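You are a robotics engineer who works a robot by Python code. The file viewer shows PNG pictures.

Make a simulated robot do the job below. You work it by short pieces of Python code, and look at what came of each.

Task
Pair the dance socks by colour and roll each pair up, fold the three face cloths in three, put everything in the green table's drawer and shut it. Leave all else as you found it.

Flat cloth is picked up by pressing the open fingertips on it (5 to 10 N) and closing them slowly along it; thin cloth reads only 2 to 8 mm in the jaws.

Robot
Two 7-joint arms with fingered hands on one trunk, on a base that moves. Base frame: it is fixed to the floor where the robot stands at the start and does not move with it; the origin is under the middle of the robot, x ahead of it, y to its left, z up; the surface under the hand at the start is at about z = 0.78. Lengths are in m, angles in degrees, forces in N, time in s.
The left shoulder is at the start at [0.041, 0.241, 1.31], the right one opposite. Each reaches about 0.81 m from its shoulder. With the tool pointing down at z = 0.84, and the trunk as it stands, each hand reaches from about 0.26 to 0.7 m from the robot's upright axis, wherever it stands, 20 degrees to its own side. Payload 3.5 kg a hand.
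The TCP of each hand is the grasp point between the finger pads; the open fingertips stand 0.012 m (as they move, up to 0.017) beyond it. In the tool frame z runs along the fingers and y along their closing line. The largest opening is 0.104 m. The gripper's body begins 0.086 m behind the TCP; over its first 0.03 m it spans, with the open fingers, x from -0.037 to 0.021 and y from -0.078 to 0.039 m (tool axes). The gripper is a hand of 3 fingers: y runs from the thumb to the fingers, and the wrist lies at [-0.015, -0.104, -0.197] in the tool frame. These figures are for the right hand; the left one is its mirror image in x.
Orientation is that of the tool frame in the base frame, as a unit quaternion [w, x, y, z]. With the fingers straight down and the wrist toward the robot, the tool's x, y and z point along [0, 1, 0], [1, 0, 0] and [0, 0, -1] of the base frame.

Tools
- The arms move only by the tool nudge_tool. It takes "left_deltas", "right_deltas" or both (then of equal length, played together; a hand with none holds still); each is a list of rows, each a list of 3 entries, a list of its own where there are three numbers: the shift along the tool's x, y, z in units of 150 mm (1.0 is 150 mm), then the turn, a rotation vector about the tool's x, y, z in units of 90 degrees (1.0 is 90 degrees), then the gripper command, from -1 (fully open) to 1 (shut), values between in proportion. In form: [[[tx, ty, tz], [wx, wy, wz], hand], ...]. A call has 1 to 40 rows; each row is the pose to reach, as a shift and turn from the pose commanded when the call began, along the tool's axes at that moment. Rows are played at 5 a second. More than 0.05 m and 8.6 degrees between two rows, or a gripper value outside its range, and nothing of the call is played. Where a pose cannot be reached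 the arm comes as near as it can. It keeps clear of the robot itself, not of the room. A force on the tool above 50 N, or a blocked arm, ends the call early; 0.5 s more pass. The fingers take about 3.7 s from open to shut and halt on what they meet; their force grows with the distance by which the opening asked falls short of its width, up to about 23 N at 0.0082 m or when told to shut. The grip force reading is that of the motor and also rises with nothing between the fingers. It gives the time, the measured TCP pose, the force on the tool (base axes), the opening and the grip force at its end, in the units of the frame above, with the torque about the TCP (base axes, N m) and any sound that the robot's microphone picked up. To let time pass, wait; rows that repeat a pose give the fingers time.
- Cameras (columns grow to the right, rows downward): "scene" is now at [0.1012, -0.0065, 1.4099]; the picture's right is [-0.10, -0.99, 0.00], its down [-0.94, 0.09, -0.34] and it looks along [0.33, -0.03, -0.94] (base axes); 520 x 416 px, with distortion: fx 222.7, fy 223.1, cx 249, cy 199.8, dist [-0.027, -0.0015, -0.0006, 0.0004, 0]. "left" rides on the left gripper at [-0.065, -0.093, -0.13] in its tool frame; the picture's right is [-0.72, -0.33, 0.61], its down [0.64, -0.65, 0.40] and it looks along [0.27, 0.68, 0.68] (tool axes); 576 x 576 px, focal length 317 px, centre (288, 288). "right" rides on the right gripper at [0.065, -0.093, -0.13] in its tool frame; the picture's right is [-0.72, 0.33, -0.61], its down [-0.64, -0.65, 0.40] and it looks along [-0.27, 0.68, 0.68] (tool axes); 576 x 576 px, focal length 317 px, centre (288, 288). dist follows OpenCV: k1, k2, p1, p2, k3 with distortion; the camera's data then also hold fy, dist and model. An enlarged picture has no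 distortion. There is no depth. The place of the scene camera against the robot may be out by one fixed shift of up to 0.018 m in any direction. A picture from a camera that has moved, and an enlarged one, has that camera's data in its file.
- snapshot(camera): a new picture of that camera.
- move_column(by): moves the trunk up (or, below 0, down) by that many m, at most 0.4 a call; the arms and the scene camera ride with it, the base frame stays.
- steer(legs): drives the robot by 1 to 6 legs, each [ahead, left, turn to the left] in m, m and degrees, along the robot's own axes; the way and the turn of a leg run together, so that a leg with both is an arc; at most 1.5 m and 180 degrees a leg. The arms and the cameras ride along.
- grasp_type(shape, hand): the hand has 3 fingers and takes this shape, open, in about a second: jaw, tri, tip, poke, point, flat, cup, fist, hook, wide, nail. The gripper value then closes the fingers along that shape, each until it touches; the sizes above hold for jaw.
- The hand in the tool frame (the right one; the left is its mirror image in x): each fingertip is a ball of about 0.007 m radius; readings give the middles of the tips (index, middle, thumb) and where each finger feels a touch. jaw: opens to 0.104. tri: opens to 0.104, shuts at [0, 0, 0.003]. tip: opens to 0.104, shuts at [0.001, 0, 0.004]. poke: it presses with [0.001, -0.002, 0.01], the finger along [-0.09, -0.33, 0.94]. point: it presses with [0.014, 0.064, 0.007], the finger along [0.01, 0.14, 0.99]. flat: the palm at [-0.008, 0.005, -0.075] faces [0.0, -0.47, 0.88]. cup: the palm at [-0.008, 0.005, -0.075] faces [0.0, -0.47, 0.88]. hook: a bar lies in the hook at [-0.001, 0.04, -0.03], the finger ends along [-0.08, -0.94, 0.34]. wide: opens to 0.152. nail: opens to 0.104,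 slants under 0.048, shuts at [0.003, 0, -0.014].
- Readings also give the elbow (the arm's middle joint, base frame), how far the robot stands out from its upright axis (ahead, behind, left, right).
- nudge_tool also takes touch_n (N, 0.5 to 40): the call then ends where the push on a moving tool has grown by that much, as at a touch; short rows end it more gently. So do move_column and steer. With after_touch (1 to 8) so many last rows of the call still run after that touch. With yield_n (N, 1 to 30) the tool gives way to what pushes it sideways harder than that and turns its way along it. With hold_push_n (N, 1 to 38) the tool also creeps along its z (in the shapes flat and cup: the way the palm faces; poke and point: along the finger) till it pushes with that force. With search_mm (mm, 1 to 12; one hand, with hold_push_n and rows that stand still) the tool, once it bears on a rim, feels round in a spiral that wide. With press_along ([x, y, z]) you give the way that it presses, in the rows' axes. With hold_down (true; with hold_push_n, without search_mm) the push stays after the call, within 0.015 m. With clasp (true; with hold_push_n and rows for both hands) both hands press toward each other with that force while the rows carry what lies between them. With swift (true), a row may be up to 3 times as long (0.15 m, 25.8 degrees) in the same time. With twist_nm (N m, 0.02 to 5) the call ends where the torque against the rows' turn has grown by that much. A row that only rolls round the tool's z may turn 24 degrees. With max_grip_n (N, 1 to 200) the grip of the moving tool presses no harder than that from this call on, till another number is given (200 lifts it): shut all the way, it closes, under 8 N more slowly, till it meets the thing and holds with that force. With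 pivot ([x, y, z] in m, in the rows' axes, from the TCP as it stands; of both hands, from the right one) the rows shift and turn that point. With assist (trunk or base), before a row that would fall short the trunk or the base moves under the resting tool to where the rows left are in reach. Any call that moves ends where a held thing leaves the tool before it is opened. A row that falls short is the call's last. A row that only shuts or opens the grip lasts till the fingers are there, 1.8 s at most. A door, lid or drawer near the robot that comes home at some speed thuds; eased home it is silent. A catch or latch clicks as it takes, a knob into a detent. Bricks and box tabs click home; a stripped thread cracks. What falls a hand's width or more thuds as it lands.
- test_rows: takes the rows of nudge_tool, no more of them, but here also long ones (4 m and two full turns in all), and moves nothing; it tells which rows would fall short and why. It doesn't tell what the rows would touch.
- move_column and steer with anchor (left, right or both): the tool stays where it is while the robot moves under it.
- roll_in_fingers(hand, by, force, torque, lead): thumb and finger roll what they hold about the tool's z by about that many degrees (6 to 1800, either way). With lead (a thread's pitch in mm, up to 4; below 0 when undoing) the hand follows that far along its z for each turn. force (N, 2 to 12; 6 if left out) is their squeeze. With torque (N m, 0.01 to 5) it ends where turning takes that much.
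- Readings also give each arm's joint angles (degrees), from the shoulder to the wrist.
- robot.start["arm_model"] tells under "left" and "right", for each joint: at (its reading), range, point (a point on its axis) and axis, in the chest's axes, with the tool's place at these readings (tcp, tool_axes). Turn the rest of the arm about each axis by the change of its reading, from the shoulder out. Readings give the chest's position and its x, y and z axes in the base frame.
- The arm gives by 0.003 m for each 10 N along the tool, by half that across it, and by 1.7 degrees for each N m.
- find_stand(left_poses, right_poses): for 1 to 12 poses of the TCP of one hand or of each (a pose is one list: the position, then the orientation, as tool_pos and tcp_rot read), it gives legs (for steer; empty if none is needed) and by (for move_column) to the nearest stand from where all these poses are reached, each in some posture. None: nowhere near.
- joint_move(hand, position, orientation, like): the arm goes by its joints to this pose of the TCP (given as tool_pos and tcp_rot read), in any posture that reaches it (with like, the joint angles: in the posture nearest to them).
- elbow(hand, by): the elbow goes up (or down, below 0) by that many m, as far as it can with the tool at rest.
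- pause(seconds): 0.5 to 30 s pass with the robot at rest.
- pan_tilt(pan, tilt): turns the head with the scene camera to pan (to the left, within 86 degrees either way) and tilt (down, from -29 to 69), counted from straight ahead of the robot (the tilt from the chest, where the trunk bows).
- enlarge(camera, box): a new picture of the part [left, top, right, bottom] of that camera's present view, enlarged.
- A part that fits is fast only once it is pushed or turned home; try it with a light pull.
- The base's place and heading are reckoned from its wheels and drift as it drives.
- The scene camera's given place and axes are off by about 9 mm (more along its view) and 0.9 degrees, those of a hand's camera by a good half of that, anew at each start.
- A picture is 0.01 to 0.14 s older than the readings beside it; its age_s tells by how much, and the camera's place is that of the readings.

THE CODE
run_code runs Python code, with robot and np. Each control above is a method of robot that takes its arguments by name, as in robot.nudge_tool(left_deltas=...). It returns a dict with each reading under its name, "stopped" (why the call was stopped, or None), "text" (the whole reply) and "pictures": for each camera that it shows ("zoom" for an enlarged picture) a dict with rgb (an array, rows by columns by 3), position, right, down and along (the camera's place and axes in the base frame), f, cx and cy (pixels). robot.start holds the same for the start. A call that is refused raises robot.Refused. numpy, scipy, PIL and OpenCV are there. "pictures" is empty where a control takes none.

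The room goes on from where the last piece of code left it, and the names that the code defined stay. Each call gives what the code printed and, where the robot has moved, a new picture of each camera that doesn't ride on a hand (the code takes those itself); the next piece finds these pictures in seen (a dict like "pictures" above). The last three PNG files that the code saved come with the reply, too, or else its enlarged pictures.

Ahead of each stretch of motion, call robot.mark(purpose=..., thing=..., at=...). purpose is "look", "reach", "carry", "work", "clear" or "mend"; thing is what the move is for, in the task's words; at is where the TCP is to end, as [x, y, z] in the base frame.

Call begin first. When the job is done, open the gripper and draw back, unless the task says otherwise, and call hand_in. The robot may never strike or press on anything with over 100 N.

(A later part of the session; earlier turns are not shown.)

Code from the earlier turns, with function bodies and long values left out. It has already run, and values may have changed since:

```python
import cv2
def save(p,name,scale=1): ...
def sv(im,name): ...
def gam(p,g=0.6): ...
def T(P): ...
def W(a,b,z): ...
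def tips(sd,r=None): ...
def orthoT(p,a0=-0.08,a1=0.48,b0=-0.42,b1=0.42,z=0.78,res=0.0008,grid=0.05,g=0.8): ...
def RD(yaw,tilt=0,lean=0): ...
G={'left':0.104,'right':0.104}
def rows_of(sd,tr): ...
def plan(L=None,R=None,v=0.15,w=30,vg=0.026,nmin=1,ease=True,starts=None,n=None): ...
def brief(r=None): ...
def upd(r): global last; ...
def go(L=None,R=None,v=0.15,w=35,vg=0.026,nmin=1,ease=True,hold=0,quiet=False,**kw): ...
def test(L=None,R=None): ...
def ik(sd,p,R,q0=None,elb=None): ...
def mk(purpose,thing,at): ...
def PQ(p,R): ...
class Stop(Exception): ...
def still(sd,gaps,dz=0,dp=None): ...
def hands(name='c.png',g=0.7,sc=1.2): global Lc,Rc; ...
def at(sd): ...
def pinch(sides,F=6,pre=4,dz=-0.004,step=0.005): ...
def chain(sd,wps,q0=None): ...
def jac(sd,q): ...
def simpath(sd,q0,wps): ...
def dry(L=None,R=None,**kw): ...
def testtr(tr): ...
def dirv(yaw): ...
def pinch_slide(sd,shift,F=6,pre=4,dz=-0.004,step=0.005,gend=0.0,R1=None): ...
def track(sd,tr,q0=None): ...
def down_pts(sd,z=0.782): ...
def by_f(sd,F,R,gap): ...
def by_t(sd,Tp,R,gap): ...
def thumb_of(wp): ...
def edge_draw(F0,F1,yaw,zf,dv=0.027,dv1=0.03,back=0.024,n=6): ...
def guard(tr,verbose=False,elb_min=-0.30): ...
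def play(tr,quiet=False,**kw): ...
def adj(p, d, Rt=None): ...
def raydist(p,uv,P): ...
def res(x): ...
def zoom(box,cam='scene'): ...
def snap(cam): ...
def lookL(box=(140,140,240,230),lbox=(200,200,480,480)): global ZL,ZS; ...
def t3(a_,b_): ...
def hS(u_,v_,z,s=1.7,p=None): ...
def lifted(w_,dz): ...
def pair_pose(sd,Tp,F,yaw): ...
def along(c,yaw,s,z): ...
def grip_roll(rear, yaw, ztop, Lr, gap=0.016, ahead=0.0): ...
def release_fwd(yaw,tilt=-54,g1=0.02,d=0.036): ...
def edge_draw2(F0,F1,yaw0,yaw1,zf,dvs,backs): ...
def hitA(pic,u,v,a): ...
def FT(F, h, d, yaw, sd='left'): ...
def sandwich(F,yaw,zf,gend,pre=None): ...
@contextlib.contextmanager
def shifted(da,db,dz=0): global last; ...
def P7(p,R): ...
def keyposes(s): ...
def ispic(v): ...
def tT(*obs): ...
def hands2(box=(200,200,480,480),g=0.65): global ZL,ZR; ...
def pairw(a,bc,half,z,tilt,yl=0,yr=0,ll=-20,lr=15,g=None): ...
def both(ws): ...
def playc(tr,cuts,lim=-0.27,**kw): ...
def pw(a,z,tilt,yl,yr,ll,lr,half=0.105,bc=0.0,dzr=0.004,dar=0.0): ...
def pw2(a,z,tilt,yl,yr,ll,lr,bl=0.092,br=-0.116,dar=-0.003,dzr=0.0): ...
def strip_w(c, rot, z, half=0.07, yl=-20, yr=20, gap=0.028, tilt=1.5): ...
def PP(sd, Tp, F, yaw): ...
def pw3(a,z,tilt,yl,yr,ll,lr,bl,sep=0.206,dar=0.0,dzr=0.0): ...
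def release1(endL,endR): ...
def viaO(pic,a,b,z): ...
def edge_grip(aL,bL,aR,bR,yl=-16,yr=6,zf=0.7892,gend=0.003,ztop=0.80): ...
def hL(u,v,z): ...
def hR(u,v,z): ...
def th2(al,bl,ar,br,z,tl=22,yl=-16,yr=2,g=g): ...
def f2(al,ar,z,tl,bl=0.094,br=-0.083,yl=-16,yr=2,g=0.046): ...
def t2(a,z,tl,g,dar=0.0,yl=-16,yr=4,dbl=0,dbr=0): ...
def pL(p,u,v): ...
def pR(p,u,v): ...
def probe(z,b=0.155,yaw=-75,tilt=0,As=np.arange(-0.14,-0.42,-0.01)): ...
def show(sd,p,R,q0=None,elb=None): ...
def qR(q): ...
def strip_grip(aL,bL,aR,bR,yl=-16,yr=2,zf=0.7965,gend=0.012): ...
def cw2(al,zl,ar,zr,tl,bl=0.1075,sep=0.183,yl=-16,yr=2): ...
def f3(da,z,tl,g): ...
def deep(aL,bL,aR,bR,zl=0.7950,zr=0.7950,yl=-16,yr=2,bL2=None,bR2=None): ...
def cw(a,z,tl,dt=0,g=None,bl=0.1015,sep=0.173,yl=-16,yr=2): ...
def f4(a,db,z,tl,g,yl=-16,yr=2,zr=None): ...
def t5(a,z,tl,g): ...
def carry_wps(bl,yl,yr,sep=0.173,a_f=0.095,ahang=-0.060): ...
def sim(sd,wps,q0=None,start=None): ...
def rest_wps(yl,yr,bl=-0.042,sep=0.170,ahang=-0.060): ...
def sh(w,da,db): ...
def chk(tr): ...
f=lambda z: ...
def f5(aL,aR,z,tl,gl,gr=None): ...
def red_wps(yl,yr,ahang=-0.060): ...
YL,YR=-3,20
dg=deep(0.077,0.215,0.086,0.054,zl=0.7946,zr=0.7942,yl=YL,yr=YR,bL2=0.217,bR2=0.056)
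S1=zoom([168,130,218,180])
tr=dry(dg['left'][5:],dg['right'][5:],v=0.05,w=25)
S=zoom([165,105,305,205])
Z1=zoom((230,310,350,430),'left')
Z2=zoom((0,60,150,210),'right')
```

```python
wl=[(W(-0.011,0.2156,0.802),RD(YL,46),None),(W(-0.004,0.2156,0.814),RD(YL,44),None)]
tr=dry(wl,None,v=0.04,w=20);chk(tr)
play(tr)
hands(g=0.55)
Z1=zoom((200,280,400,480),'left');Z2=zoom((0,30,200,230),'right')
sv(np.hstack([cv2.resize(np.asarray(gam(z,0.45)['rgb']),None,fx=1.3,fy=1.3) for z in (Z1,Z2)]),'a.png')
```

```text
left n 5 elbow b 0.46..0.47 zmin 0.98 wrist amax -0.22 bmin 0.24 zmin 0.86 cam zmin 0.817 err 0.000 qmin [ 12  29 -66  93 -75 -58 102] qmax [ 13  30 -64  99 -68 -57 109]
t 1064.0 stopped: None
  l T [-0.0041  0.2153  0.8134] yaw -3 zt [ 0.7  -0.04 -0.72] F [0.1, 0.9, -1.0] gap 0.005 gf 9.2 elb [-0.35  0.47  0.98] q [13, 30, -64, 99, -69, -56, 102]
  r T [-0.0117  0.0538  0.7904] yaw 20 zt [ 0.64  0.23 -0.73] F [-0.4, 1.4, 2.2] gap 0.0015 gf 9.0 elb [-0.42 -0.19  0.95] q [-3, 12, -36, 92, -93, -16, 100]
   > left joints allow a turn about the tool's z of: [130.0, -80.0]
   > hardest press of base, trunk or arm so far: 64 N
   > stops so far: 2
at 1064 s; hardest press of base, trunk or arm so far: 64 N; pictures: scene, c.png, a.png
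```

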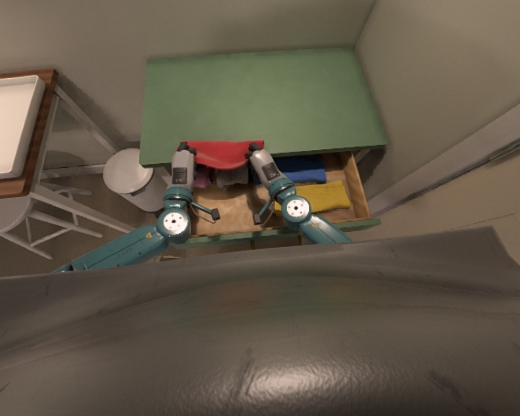

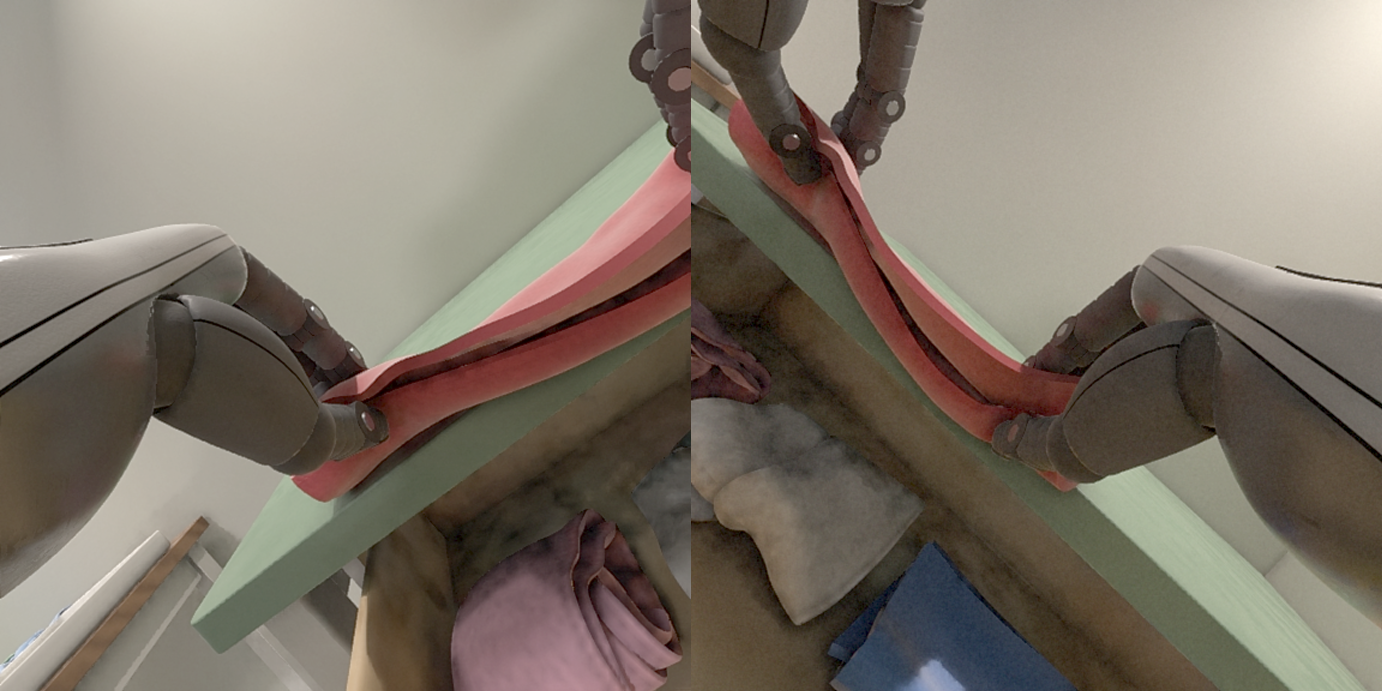

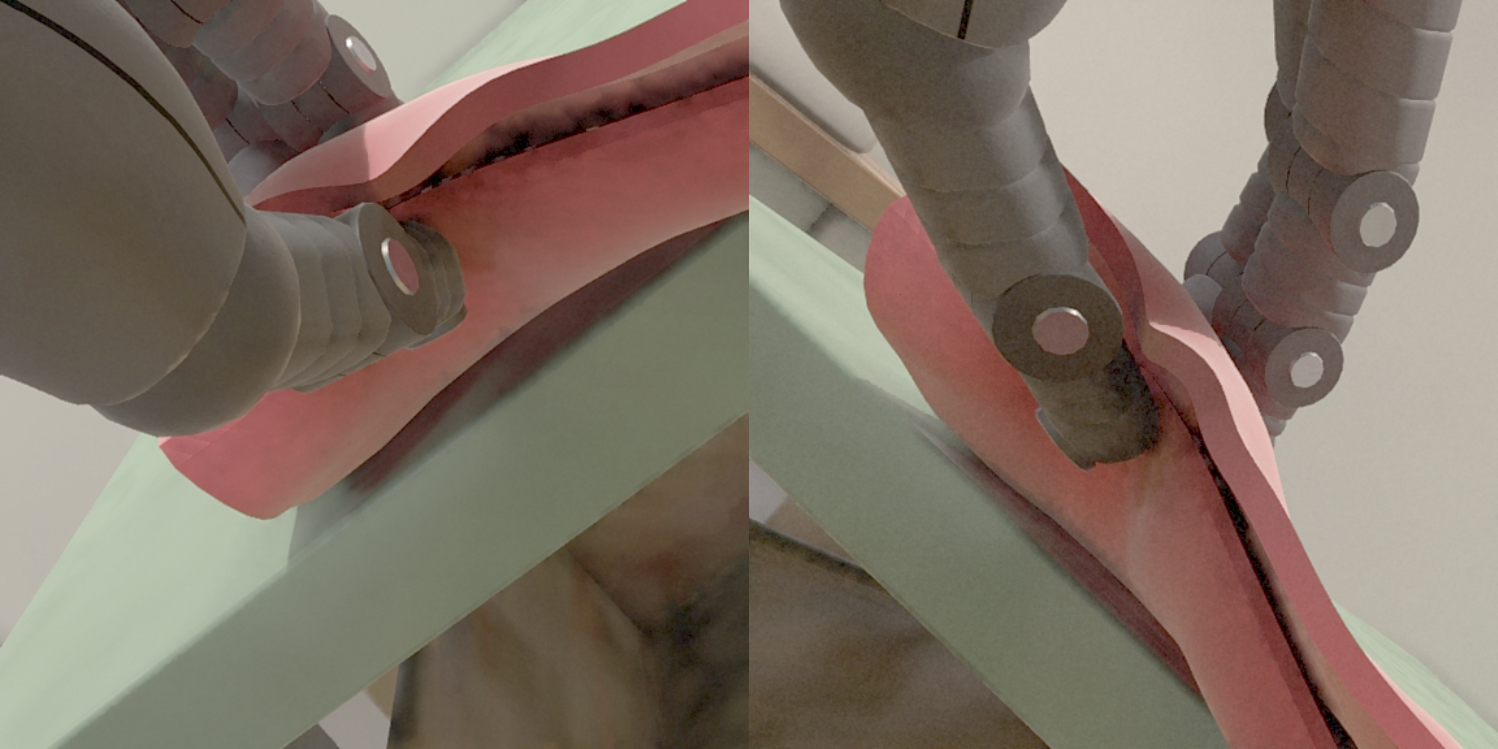

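```python
tb=T(tips('left')[2]);print(tb)
G['left']=0.005
wl=[by_t('left',W(tb[0]-0.001,tb[1],tb[2]+0.001),RD(YL,47),0.018),by_t('left',W(tb[0]-0.001,tb[1],tb[2]+0.006),RD(YL,49),0.022)]
tr=dry(wl,None,v=0.03,w=20,vg=0.02);tr['left']+=[tr['left'][-1]];chk(tr)
play(tr)
print([T(t).round(4) for t in tips('left')])
Z1=zoom((200,260,420,480),'left');Z2=zoom((0,10,220,230),'right')
sv(np.hstack([cv2.resize(np.asarray(gam(z,0.45)['rgb']),None,fx=1.3,fy=1.3) for z in (Z1,Z2)]),'a.png')
```

```text
[-0.00897391  0.21538861  0.80561402]
left n 6 elbow b 0.46..0.46 zmin 0.98 wrist amax -0.21 bmin 0.24 zmin 0.88 cam zmin 0.840 err 0.000 qmin [ 13  30 -64  98 -75 -58 102] qmax [ 13  30 -64  98 -70 -56 106]
t 1065.5 stopped: None
  l T [1.000e-04 2.151e-01 8.276e-01] yaw -3 zt [ 0.75 -0.04 -0.66] F [0.6, 1.2, -0.8] gap 0.0202 gf 0.0 elb [-0.35  0.46  0.98] q [13, 30, -64, 98, -75, -58, 106]
  r T [-0.0117  0.0538  0.7904] yaw 20 zt [ 0.64  0.23 -0.73] F [0.1, 1.4, 2.2] gap 0.0015 gf 9.3 elb [-0.42 -0.19  0.95] q [-3, 12, -36, 92, -93, -16, 100]
   > left joints allow a turn about the tool's z of: [310.0, -80.0]
   > hardest press of base, trunk or arm so far: 64 N
   > stops so far: 2
[array([0.0144, 0.2082, 0.8392]), array([0.0159, 0.2249, 0.8386]), array([-0.0108,  0.215 ,  0.8122])]
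at 1066 s; hardest press of base, trunk or arm so far: 64 N; pictures: scene, a.png
```

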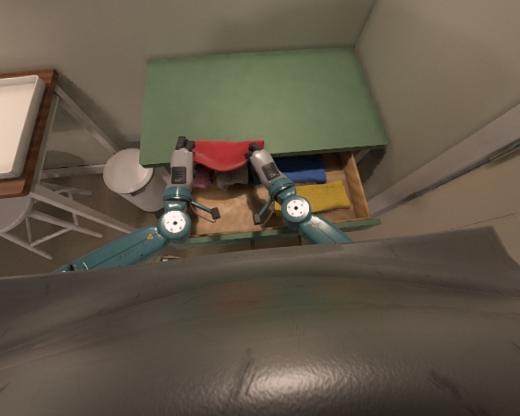

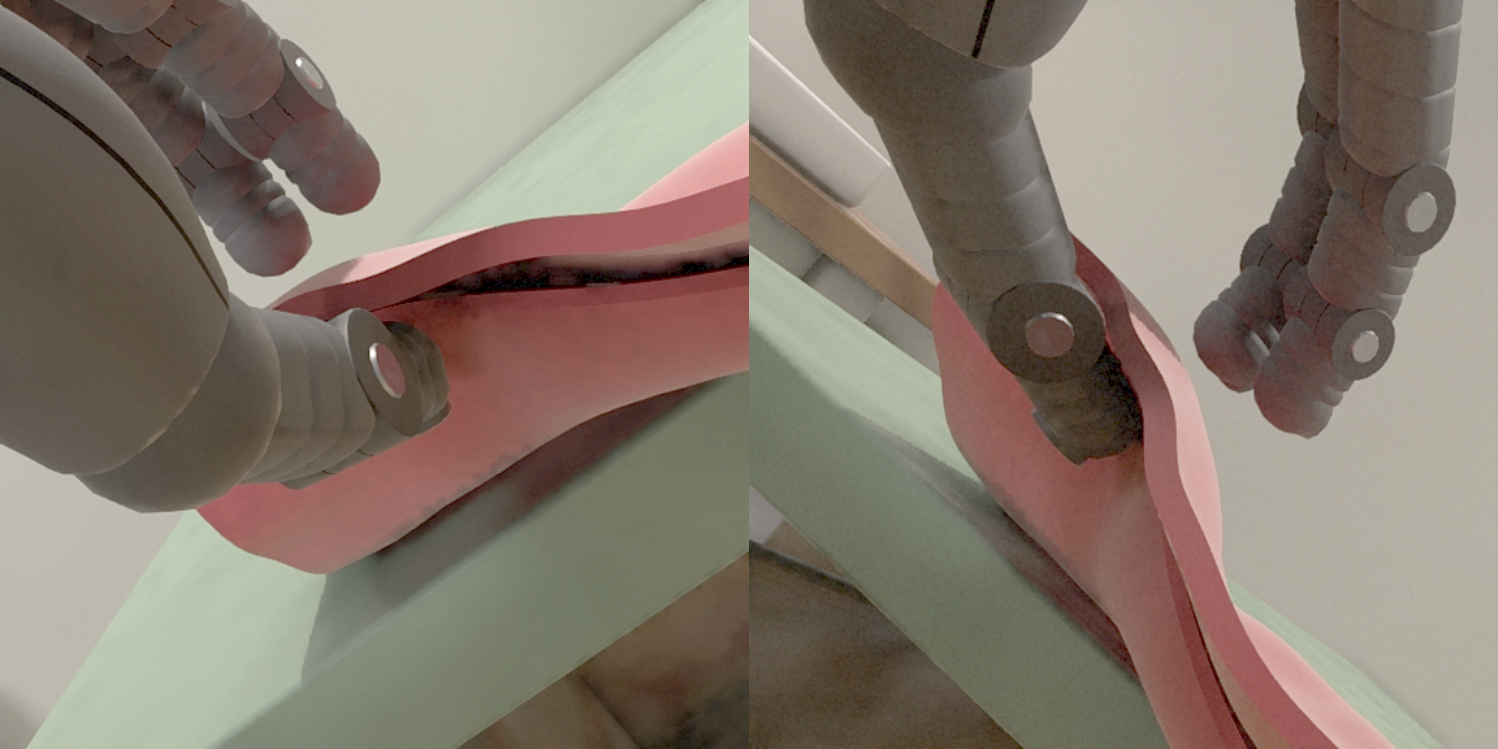

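```python
wl=[by_t('left',W(-0.017,0.215,0.806),RD(YL,50),0.022),by_t('left',W(-0.024,0.215,0.798),RD(YL,51),0.022)]
tr=dry(wl,None,v=0.03,w=20,vg=0.02);tr['left']+=[tr['left'][-1]];chk(tr)
play(tr)
print([T(t).round(4) for t in tips('left')])
Z1=zoom((200,260,420,480),'left');Z2=zoom((0,10,220,230),'right')
sv(np.hstack([cv2.resize(np.asarray(gam(z,0.45)['rgb']),None,fx=1.3,fy=1.3) for z in (Z1,Z2)]),'a.png')
S=zoom([165,105,305,205]);sv(orthoT(S,-0.08,0.14,-0.04,0.32,z=0.80,res=0.0004),'b.png')
```

```text
left n 5 elbow b 0.46..0.46 zmin 0.98 wrist amax -0.22 bmin 0.24 zmin 0.86 cam zmin 0.824 err 0.000 qmin [ 11  29 -66  94 -81 -60 106] qmax [ 12  30 -64  98 -76 -58 111]
t 1067.6 stopped: None
  l T [-0.0129  0.2147  0.8148] yaw -3 zt [ 0.77 -0.04 -0.63] F [0.8, 1.8, -0.6] gap 0.0202 gf 0.1 elb [-0.36  0.46  0.98] q [11, 29, -65, 95, -81, -59, 111]
  r T [-0.0117  0.0538  0.7904] yaw 20 zt [ 0.64  0.23 -0.73] F [0.0, 1.2, 2.3] gap 0.0015 gf 9.1 elb [-0.42 -0.19  0.95] q [-3, 12, -36, 92, -93, -16, 100]
   > left joints allow a turn about the tool's z of: [310.0, -90.0]
   > hardest press of base, trunk or arm so far: 64 N
   > stops so far: 2
[array([0.001 , 0.2079, 0.8269]), array([0.0026, 0.2245, 0.8264]), array([-0.0231,  0.2147,  0.799 ])]
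at 1068 s; hardest press of base, trunk or arm so far: 64 N; pictures: scene, a.png, b.png
```

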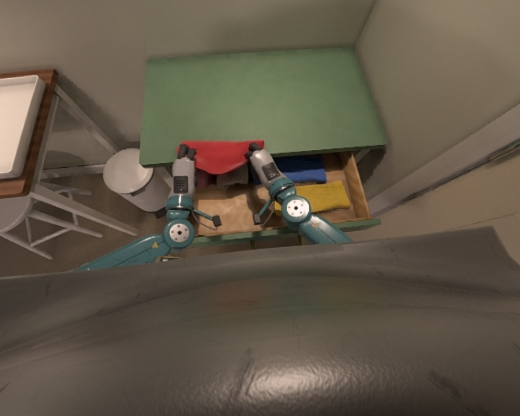

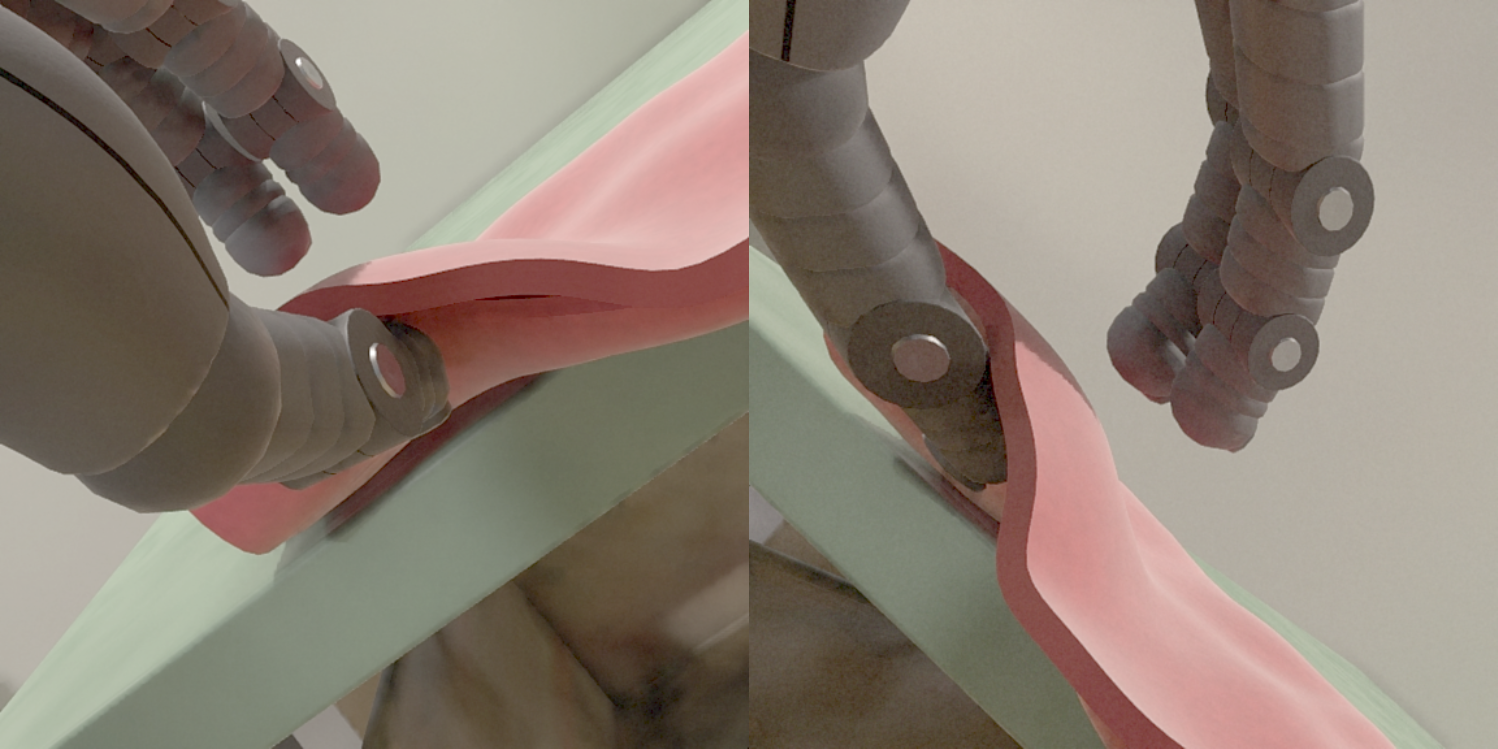

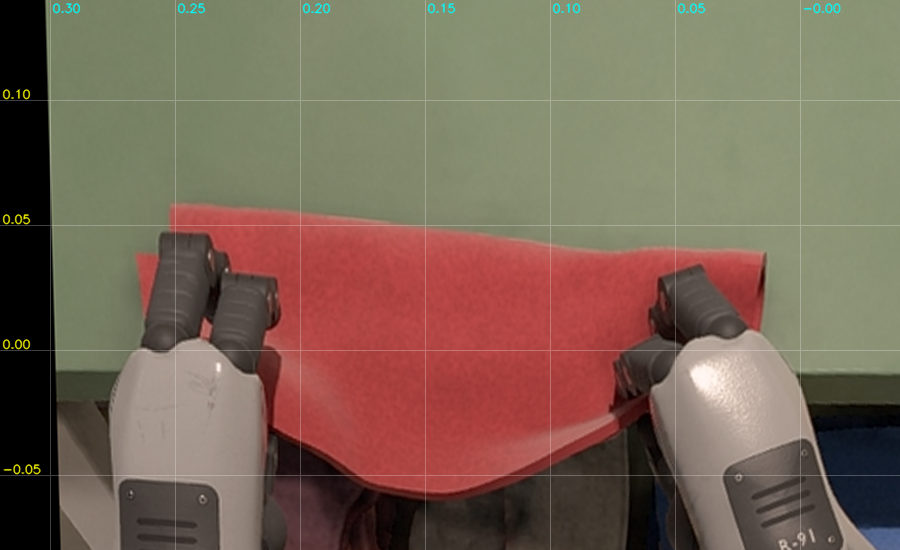

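```python
p,R,g=by_t('left',W(-0.024,0.215,0.800),RD(YL,50),0.004)
tr=dry([(p,R,0.0)],None,v=0.03,w=20,vg=0.02);tr['left']+=[tr['left'][-1]]*2;chk(tr)
play(tr,max_grip_n=9)
wl=[(W(-0.013,0.215,0.819),RD(YL,48),None),(W(0.003,0.215,0.823),RD(YL,44),None)]
tr=dry(wl,None,v=0.04,w=20);chk(tr)
play(tr)
print([T(t).round(4) for t in tips('left')])
Z1=zoom((200,260,440,500),'left');Z2=zoom((0,10,220,230),'right')
sv(np.hstack([cv2.resize(np.asarray(gam(z,0.45)['rgb']),None,fx=1.3,fy=1.3) for z in (Z1,Z2)]),'a.png')
S=zoom([165,105,305,205]);sv(orthoT(S,-0.08,0.14,-0.04,0.32,z=0.80,res=0.0004),'b.png')
```

```text
left n 7 elbow b 0.46..0.46 zmin 0.98 wrist amax -0.23 bmin 0.24 zmin 0.86 cam zmin 0.822 err 0.000 qmin [ 10  29 -66  95 -81 -60 111] qmax [ 11  29 -65  95 -81 -59 111]
t 1069.9 stopped: None
  l T [-0.0194  0.2144  0.81  ] yaw -3 zt [ 0.77 -0.04 -0.64] F [0.9, 0.9, -0.9] gap 0.0 gf 8.8 elb [-0.36  0.46  0.98] q [10, 29, -66, 94, -81, -60, 111]
  r T [-0.0117  0.0538  0.7904] yaw 20 zt [ 0.64  0.23 -0.73] F [-0.1, 1.1, 2.1] gap 0.0015 gf 9.0 elb [-0.42 -0.19  0.95] q [-3, 12, -36, 92, -93, -16, 100]
   > left_mean force: [0.76, 0.85, -0.7]
   > right_mean force: [-0.07, 1.27, 2.22]
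   > left joints allow a turn about the tool's z of: [310.0, -90.0]
   > hardest press of base, trunk or arm so far: 64 N
   > stops so far: 2
left n 5 elbow b 0.46..0.47 zmin 0.98 wrist amax -0.21 bmin 0.24 zmin 0.86 cam zmin 0.827 err 0.000 qmin [ 11  29 -65  96 -80 -59  99] qmax [ 13  30 -62 100 -67 -56 109]
t 1071.3 stopped: None
  l T [0.0026 0.2144 0.8229] yaw -3 zt [ 0.69 -0.04 -0.72] F [0.4, 1.6, -0.6] gap 0.0 gf 8.7 elb [-0.35  0.46  0.98] q [13, 30, -62, 100, -67, -55, 99]
  r T [-0.0117  0.0538  0.7904] yaw 20 zt [ 0.64  0.23 -0.73] F [-0.2, 1.4, 2.2] gap 0.0015 gf 9.0 elb [-0.42 -0.19  0.95] q [-3, 12, -36, 92, -93, -16, 100]
   > left joints allow a turn about the tool's z of: [130.0, -80.0]
   > hardest press of base, trunk or arm so far: 64 N
   > stops so far: 2
[array([0.0072, 0.2081, 0.8218]), array([0.0073, 0.2259, 0.8215]), array([-0.0018,  0.2151,  0.8126])]
at 1071 s; hardest press of base, trunk or arm so far: 64 N; pictures: scene, a.png, b.png
```

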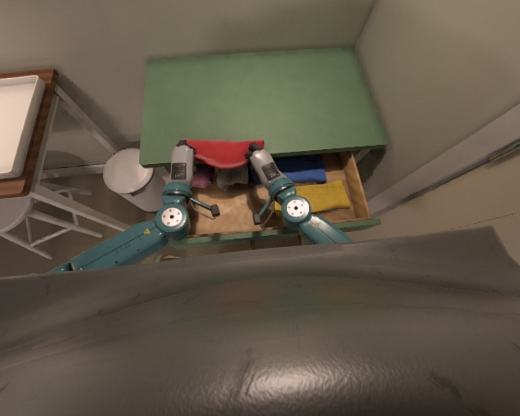

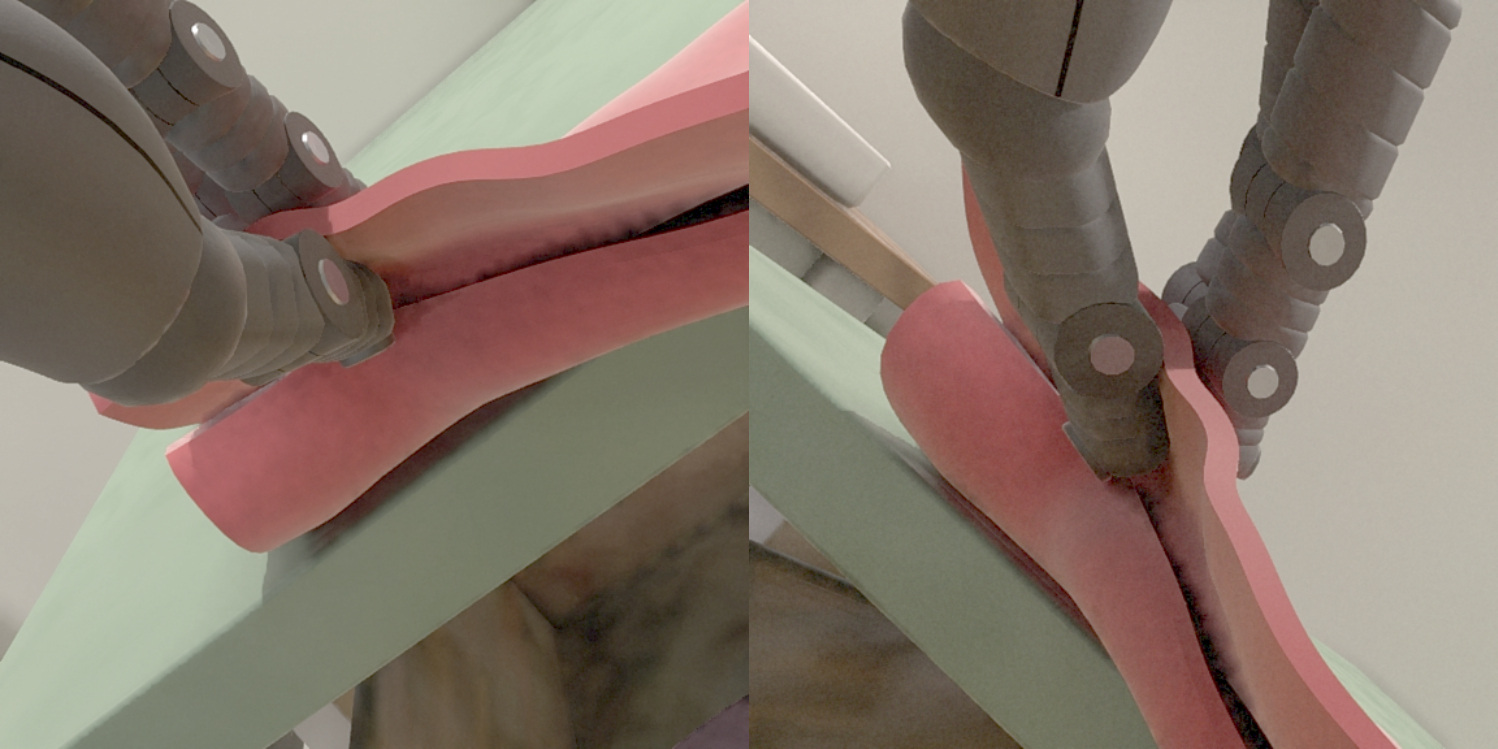

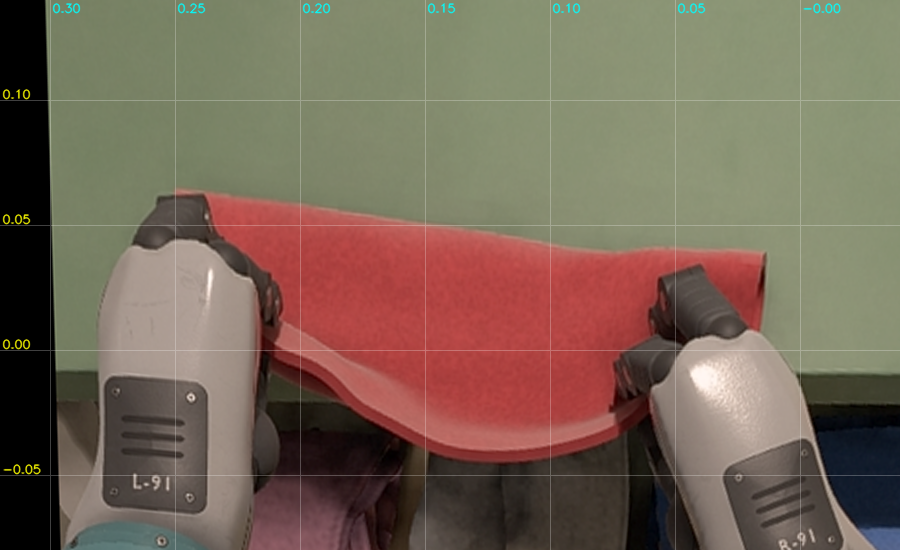

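```python
brief()
wl=[(W(0.014,0.215,0.822),RD(YL,36),None),(W(0.025,0.215,0.817),RD(YL,26),None)]
tr=dry(wl,None,v=0.04,w=20);chk(tr)
mk('mend','red face cloth',wl[-1][0])
play(tr)
print([T(t).round(4) for t in tips('left')])
Z1=zoom((200,260,460,520),'left');Z2=zoom((0,10,240,250),'right')
sv(np.hstack([cv2.resize(np.asarray(gam(z,0.45)['rgb']),None,fx=1.3,fy=1.3) for z in (Z1,Z2)]),'a.png')
S=zoom([165,105,305,205]);sv(orthoT(S,-0.08,0.14,-0.04,0.32,z=0.80,res=0.0004),'b.png')
```

```text
t 1071.3 stopped: None
  l T [0.0026 0.2144 0.8229] yaw -3 zt [ 0.69 -0.04 -0.72] F [0.4, 1.6, -0.6] gap 0.0 gf 8.7 elb [-0.35  0.46  0.98] q [13, 30, -62, 100, -67, -55, 99]
  r T [-0.0117  0.0538  0.7904] yaw 20 zt [ 0.64  0.23 -0.73] F [-0.2, 1.4, 2.2] gap 0.0015 gf 9.0 elb [-0.42 -0.19  0.95] q [-3, 12, -36, 92, -93, -16, 100]
   > left joints allow a turn about the tool's z of: [130.0, -80.0]
   > hardest press of base, trunk or arm so far: 64 N
   > stops so far: 2
left n 6 elbow b 0.47..0.47 zmin 0.98 wrist amax -0.15 bmin 0.24 zmin 0.90 cam zmin 0.856 err 0.000 qmin [ 13  30 -62 101 -64 -58  76] qmax [ 21  31 -60 105 -31 -55  96]
t 1073.0 stopped: None
  l T [0.025  0.2156 0.8169] yaw -3 zt [ 0.44 -0.02 -0.9 ] F [0.3, 0.9, 0.2] gap 0.0 gf 8.6 elb [-0.31  0.47  0.99] q [21, 30, -60, 105, -31, -58, 76]
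  r T [-0.0118  0.0538  0.7904] yaw 20 zt [ 0.64  0.23 -0.73] F [0.1, 1.3, 2.2] gap 0.0015 gf 9.4 elb [-0.42 -0.19  0.95] q [-3, 12, -36, 92, -93, -16, 100]
   > left joints allow a turn about the tool's z of: [100.0, -80.0]
   > hardest press of base, trunk or arm so far: 64 N
   > stops so far: 2
[array([0.029 , 0.2093, 0.8143]), array([0.029 , 0.2264, 0.8155]), array([0.0172, 0.2173, 0.8085])]
at 1073 s; hardest press of base, trunk or arm so far: 64 N; pictures: scene, a.png, b.png
```

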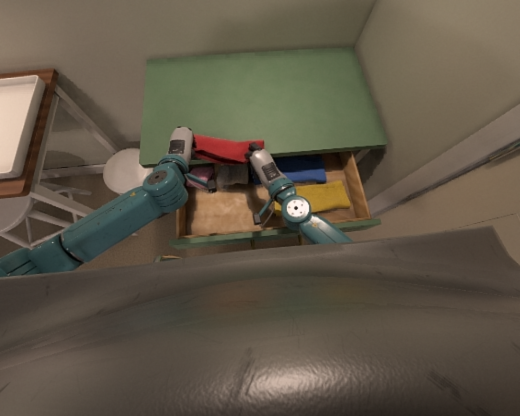

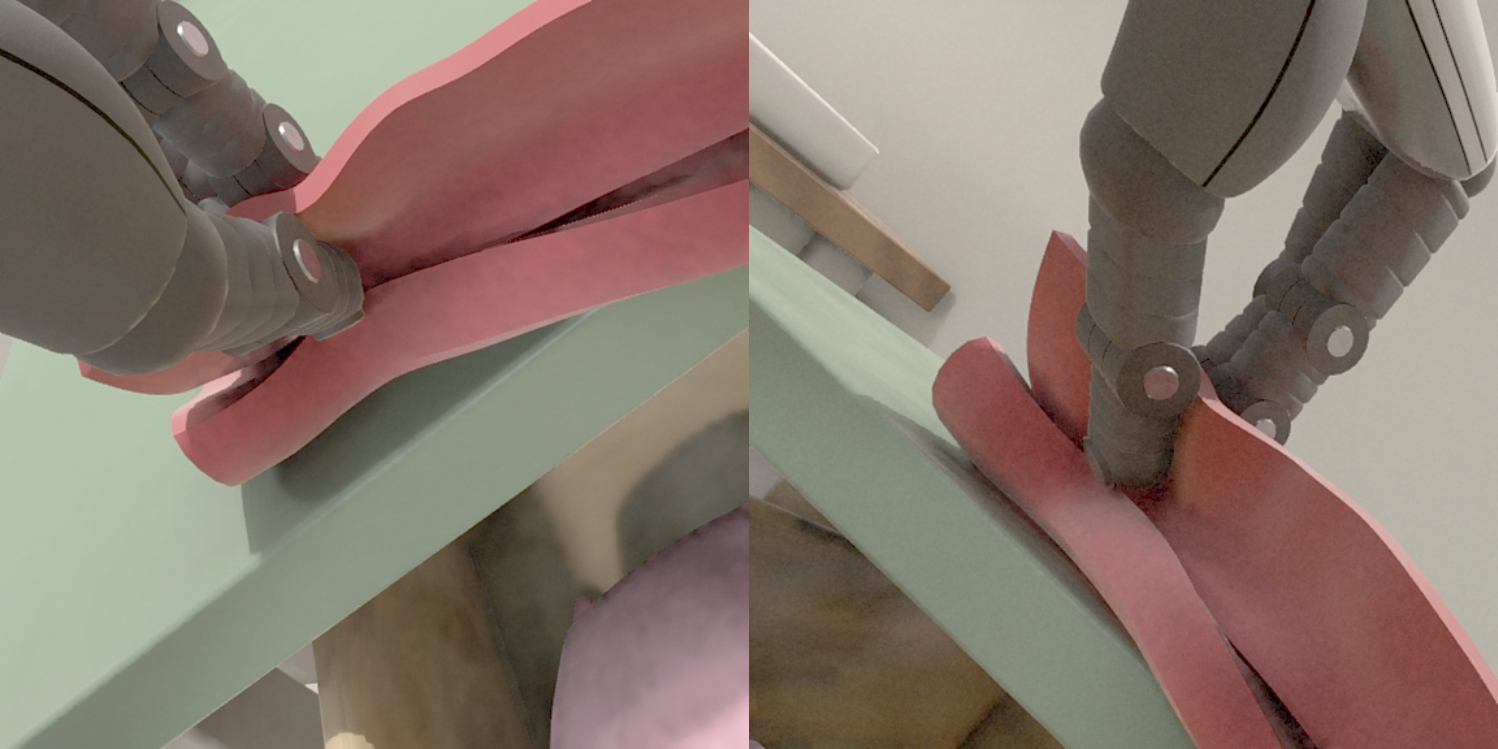

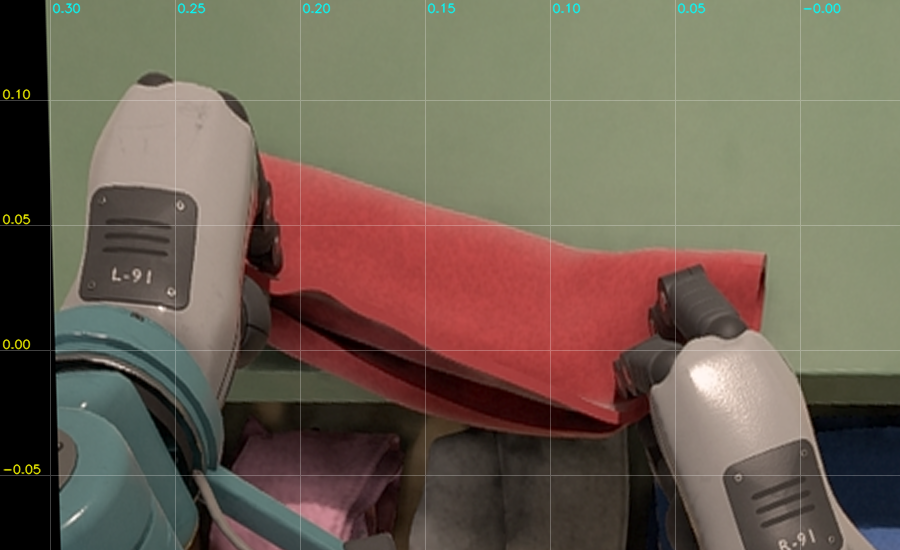

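```python
G['left']=0.0
wl=[by_t('left',W(0.011,0.216,0.813),RD(YL,24),0.016),by_t('left',W(-0.008,0.216,0.813),RD(YL,10),0.040),by_f('left',W(0.048,0.215,0.808),RD(YL,3),0.055)]
tr=dry(wl,None,v=0.045,w=22);chk(tr)
play(tr)
print([T(t).round(4) for t in tips('left')])
Z1=zoom((200,220,480,500),'left');Z2=zoom((0,0,260,260),'right')
sv(np.hstack([cv2.resize(np.asarray(gam(z,0.5)['rgb']),None,fx=1.3,fy=1.3) for z in (Z1,Z2)]),'a.png')
S=zoom([165,105,305,205]);sv(orthoT(S,-0.08,0.14,-0.04,0.32,z=0.80,res=0.0004),'b.png')
```

```text
left n 12 elbow b 0.46..0.47 zmin 0.99 wrist amax -0.10 bmin 0.24 zmin 0.95 cam zmin 0.895 err 0.000 qmin [ 22  29 -60 104 -31 -71  59] qmax [ 31  31 -59 107   4 -58  76]
t 1076.0 stopped: None
  l T [0.0131 0.2149 0.8099] yaw -3 zt [ 0.05 -0.   -1.  ] F [0.4, -0.1, 0.5] gap 0.0529 gf 0.1 elb [-0.26  0.46  1.01] q [32, 29, -59, 104, 4, -71, 60]
  r T [-0.0117  0.0539  0.7904] yaw 20 zt [ 0.64  0.23 -0.73] F [-0.2, 1.2, 2.2] gap 0.0015 gf 8.9 elb [-0.42 -0.19  0.95] q [-3, 11, -36, 92, -92, -16, 100]
   > left joints allow a turn about the tool's z of: [210.0, -100.0]
   > hardest press of base, trunk or arm so far: 64 N
   > stops so far: 2
[array([0.0474, 0.2071, 0.8076]), array([0.0479, 0.2238, 0.8073]), array([-0.0217,  0.2178,  0.8047])]
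at 1076 s; hardest press of base, trunk or arm so far: 64 N; pictures: scene, a.png, b.png
```

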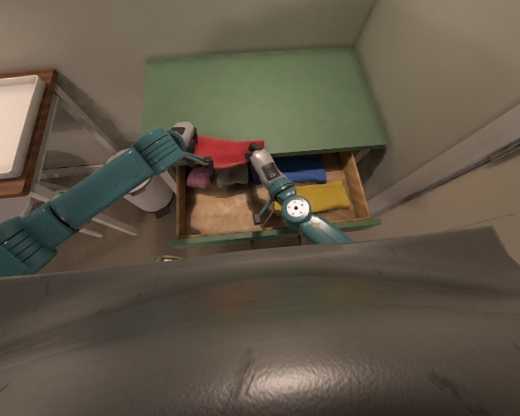

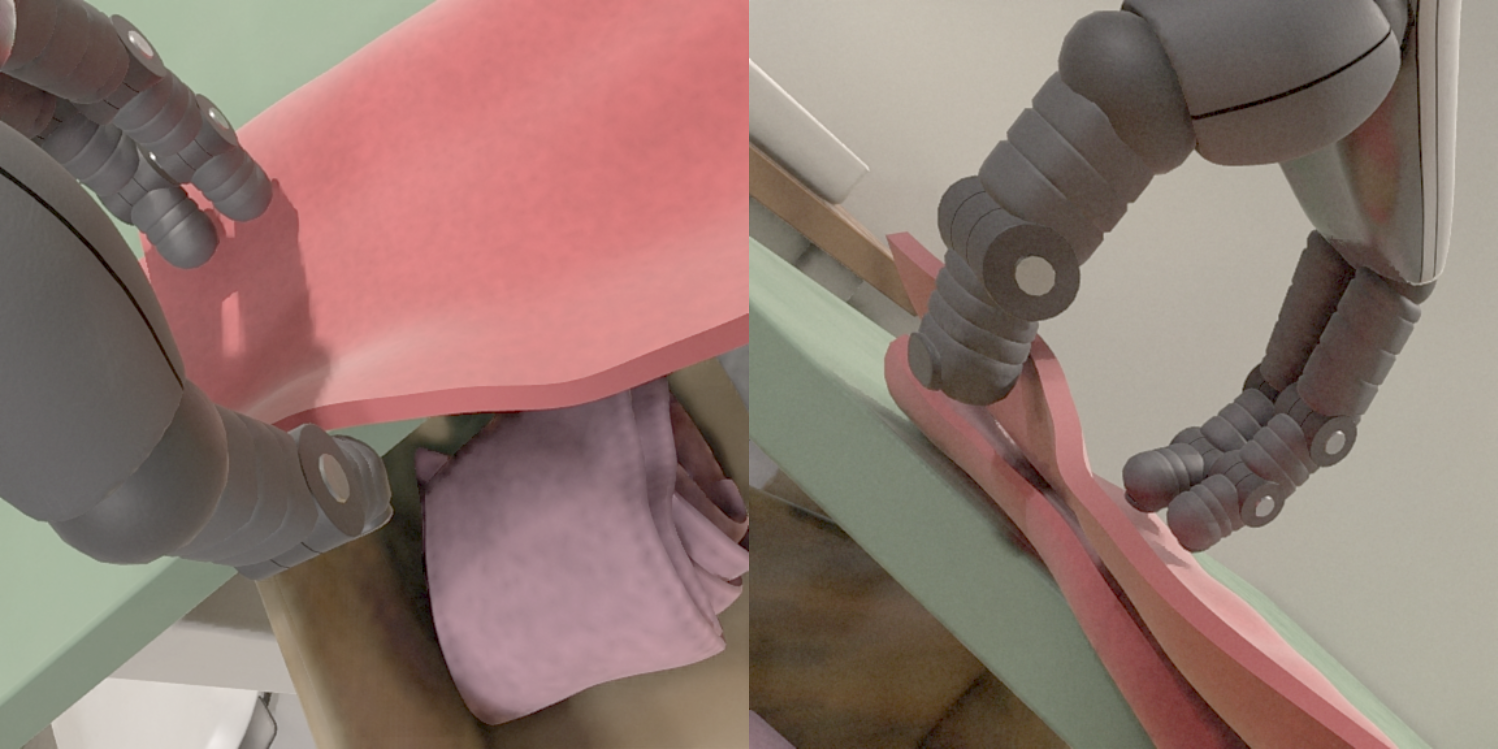

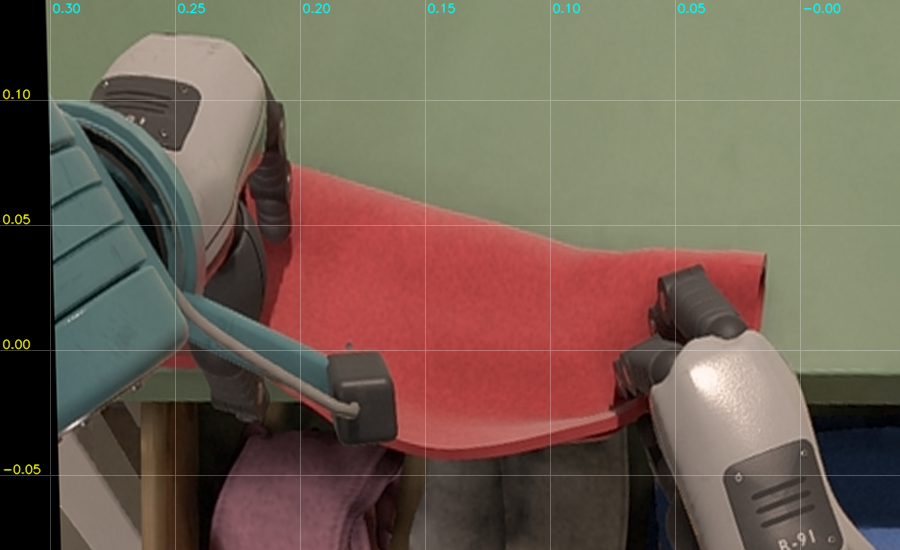

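```python
Lc=snap('left');Rc=snap('right')
ims=[]
for z in (0.80,0.81,0.82):
    A=orthoT(S,-0.07,0.11,0.02,0.28,z=z,res=0.0005,grid=0.02);B=orthoT(Lc,-0.07,0.11,0.02,0.28,z=z,res=0.0005,grid=0.02)
    ims.append(np.vstack([A,B]))
sv(np.hstack(ims),'a.png')
hands(g=0.55)
```

```text
at 1076 s; hardest press of base, trunk or arm so far: 64 N; pictures: a.png, c.png
```

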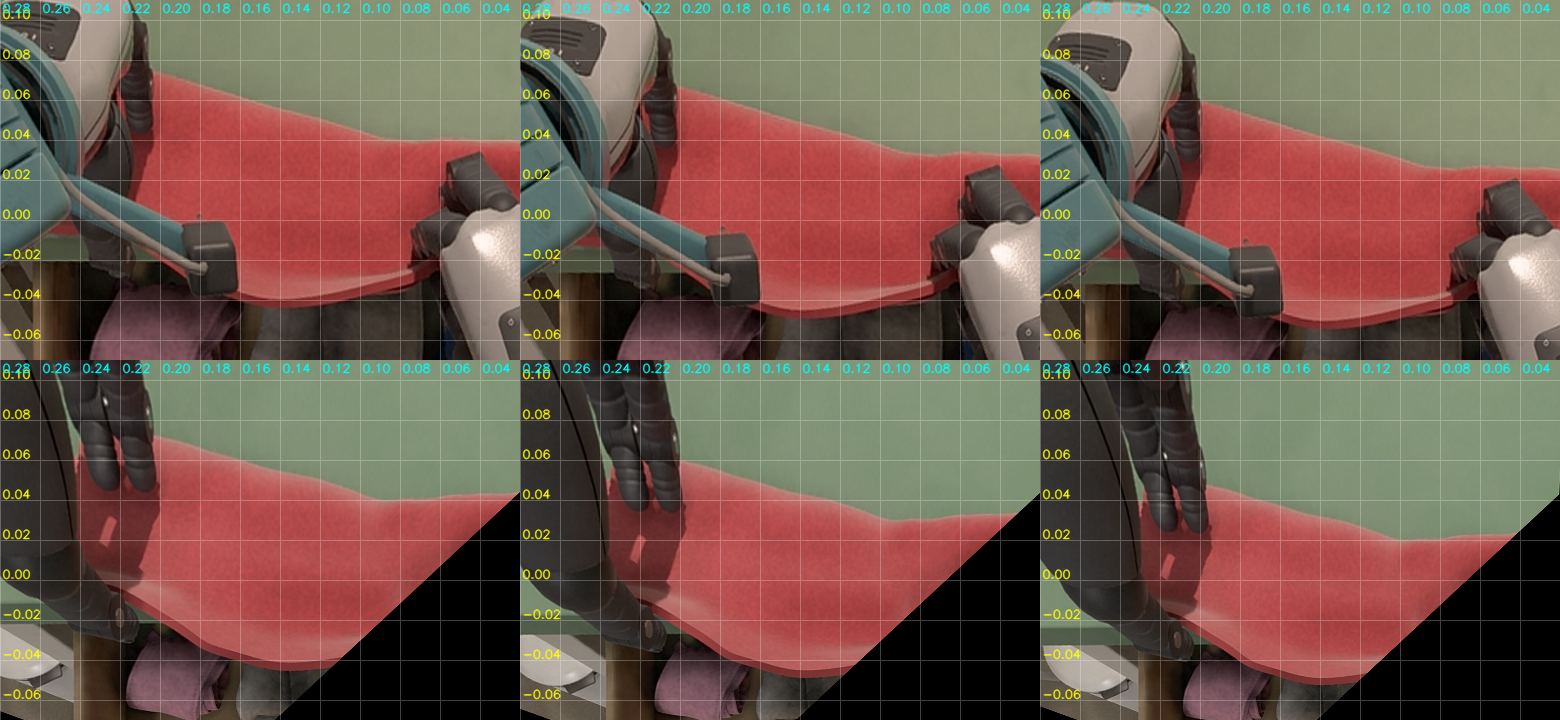

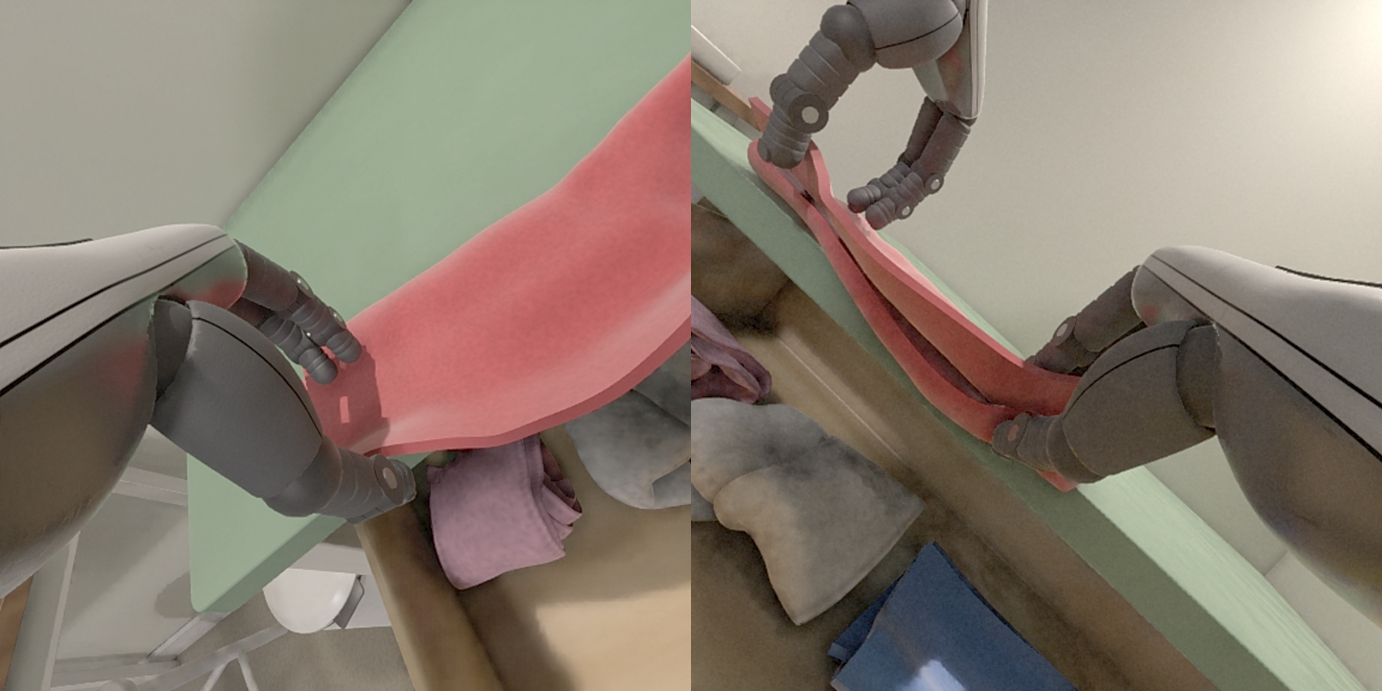

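```python
b_=0.214;zf=0.7962
wl=[by_f('left',W(0.048,b_,zf),RD(YL,3),0.066)]
tr=dry(wl,None,v=0.03,w=22);chk(tr)
mk('reach','red face cloth',dg['left'][-1][0])
play(tr)
print([T(t).round(4) for t in tips('left')])
wl=[FT(W(0.030,b_+0.001,zf),0.080,0.022,YL),FT(W(0.006,b_+0.002,zf),0.068,0.050,YL)]
tr=dry(wl,None,v=0.04,w=22);chk(tr)
play(tr)
print([T(t).round(4) for t in tips('left')])
Z1=zoom((200,220,480,500),'left');Z2=zoom((0,10,260,270),'right')
sv(np.hstack([cv2.resize(np.asarray(gam(z,0.5)['rgb']),None,fx=1.3,fy=1.3) for z in (Z1,Z2)]),'a.png')
S=zoom([165,105,305,205]);sv(orthoT(S,-0.08,0.14,-0.04,0.32,z=0.80,res=0.0004),'b.png')
```

```text
left n 4 elbow b 0.46..0.46 zmin 1.01 wrist amax -0.10 bmin 0.24 zmin 0.99 cam zmin 0.923 err 0.000 qmin [ 30  29 -59 104   2 -70  60] qmax [ 32  29 -59 104   4 -69  60]
t 1077.3 stopped: None
  l T [0.0076 0.214  0.799 ] yaw -3 zt [ 0.05 -0.01 -1.  ] F [0.2, 0.3, 3.3] gap 0.0653 gf 0.1 elb [-0.27  0.46  1.  ] q [30, 29, -59, 104, 2, -69, 60]
  r T [-0.0118  0.0538  0.7904] yaw 20 zt [ 0.64  0.23 -0.73] F [-0.1, 1.3, 2.3] gap 0.0015 gf 9.1 elb [-0.42 -0.19  0.95] q [-3, 11, -36, 92, -92, -16, 100]
   > left joints allow a turn about the tool's z of: [210.0, -100.0]
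   > hardest press of base, trunk or arm so far: 64 N
   > stops so far: 2
[array([0.0468, 0.2054, 0.7973]), array([0.0481, 0.223 , 0.7975]), array([-0.0337,  0.216 ,  0.7934])]
left n 9 elbow b 0.46..0.47 zmin 0.98 wrist amax -0.12 bmin 0.24 zmin 0.87 cam zmin 0.824 err 0.000 qmin [ 10  30 -63  98 -63 -68  62] qmax [ 29  31 -60 107  -1 -55  98]
t 1079.6 stopped: None
  l T [-0.0306  0.2159  0.7746] yaw -3 zt [ 0.59 -0.03 -0.8 ] F [1.2, 0.8, 1.1] gap 0.0676 gf 0.0 elb [-0.37  0.46  0.98] q [10, 30, -63, 98, -63, -55, 98]
  r T [-0.0118  0.0537  0.7904] yaw 20 zt [ 0.64  0.23 -0.73] F [-0.2, 1.5, 2.1] gap 0.0015 gf 8.6 elb [-0.42 -0.19  0.95] q [-3, 11, -36, 92, -92, -16, 100]
   > left joints allow a turn about the tool's z of: [120.0, -80.0]
   > hardest press of base, trunk or arm so far: 64 N
   > stops so far: 2
[array([0.0049, 0.2082, 0.7952]), array([0.0062, 0.2246, 0.7957]), array([-0.0627,  0.2176,  0.7477])]
at 1080 s; hardest press of base, trunk or arm so far: 64 N; pictures: scene, a.png, b.png
```

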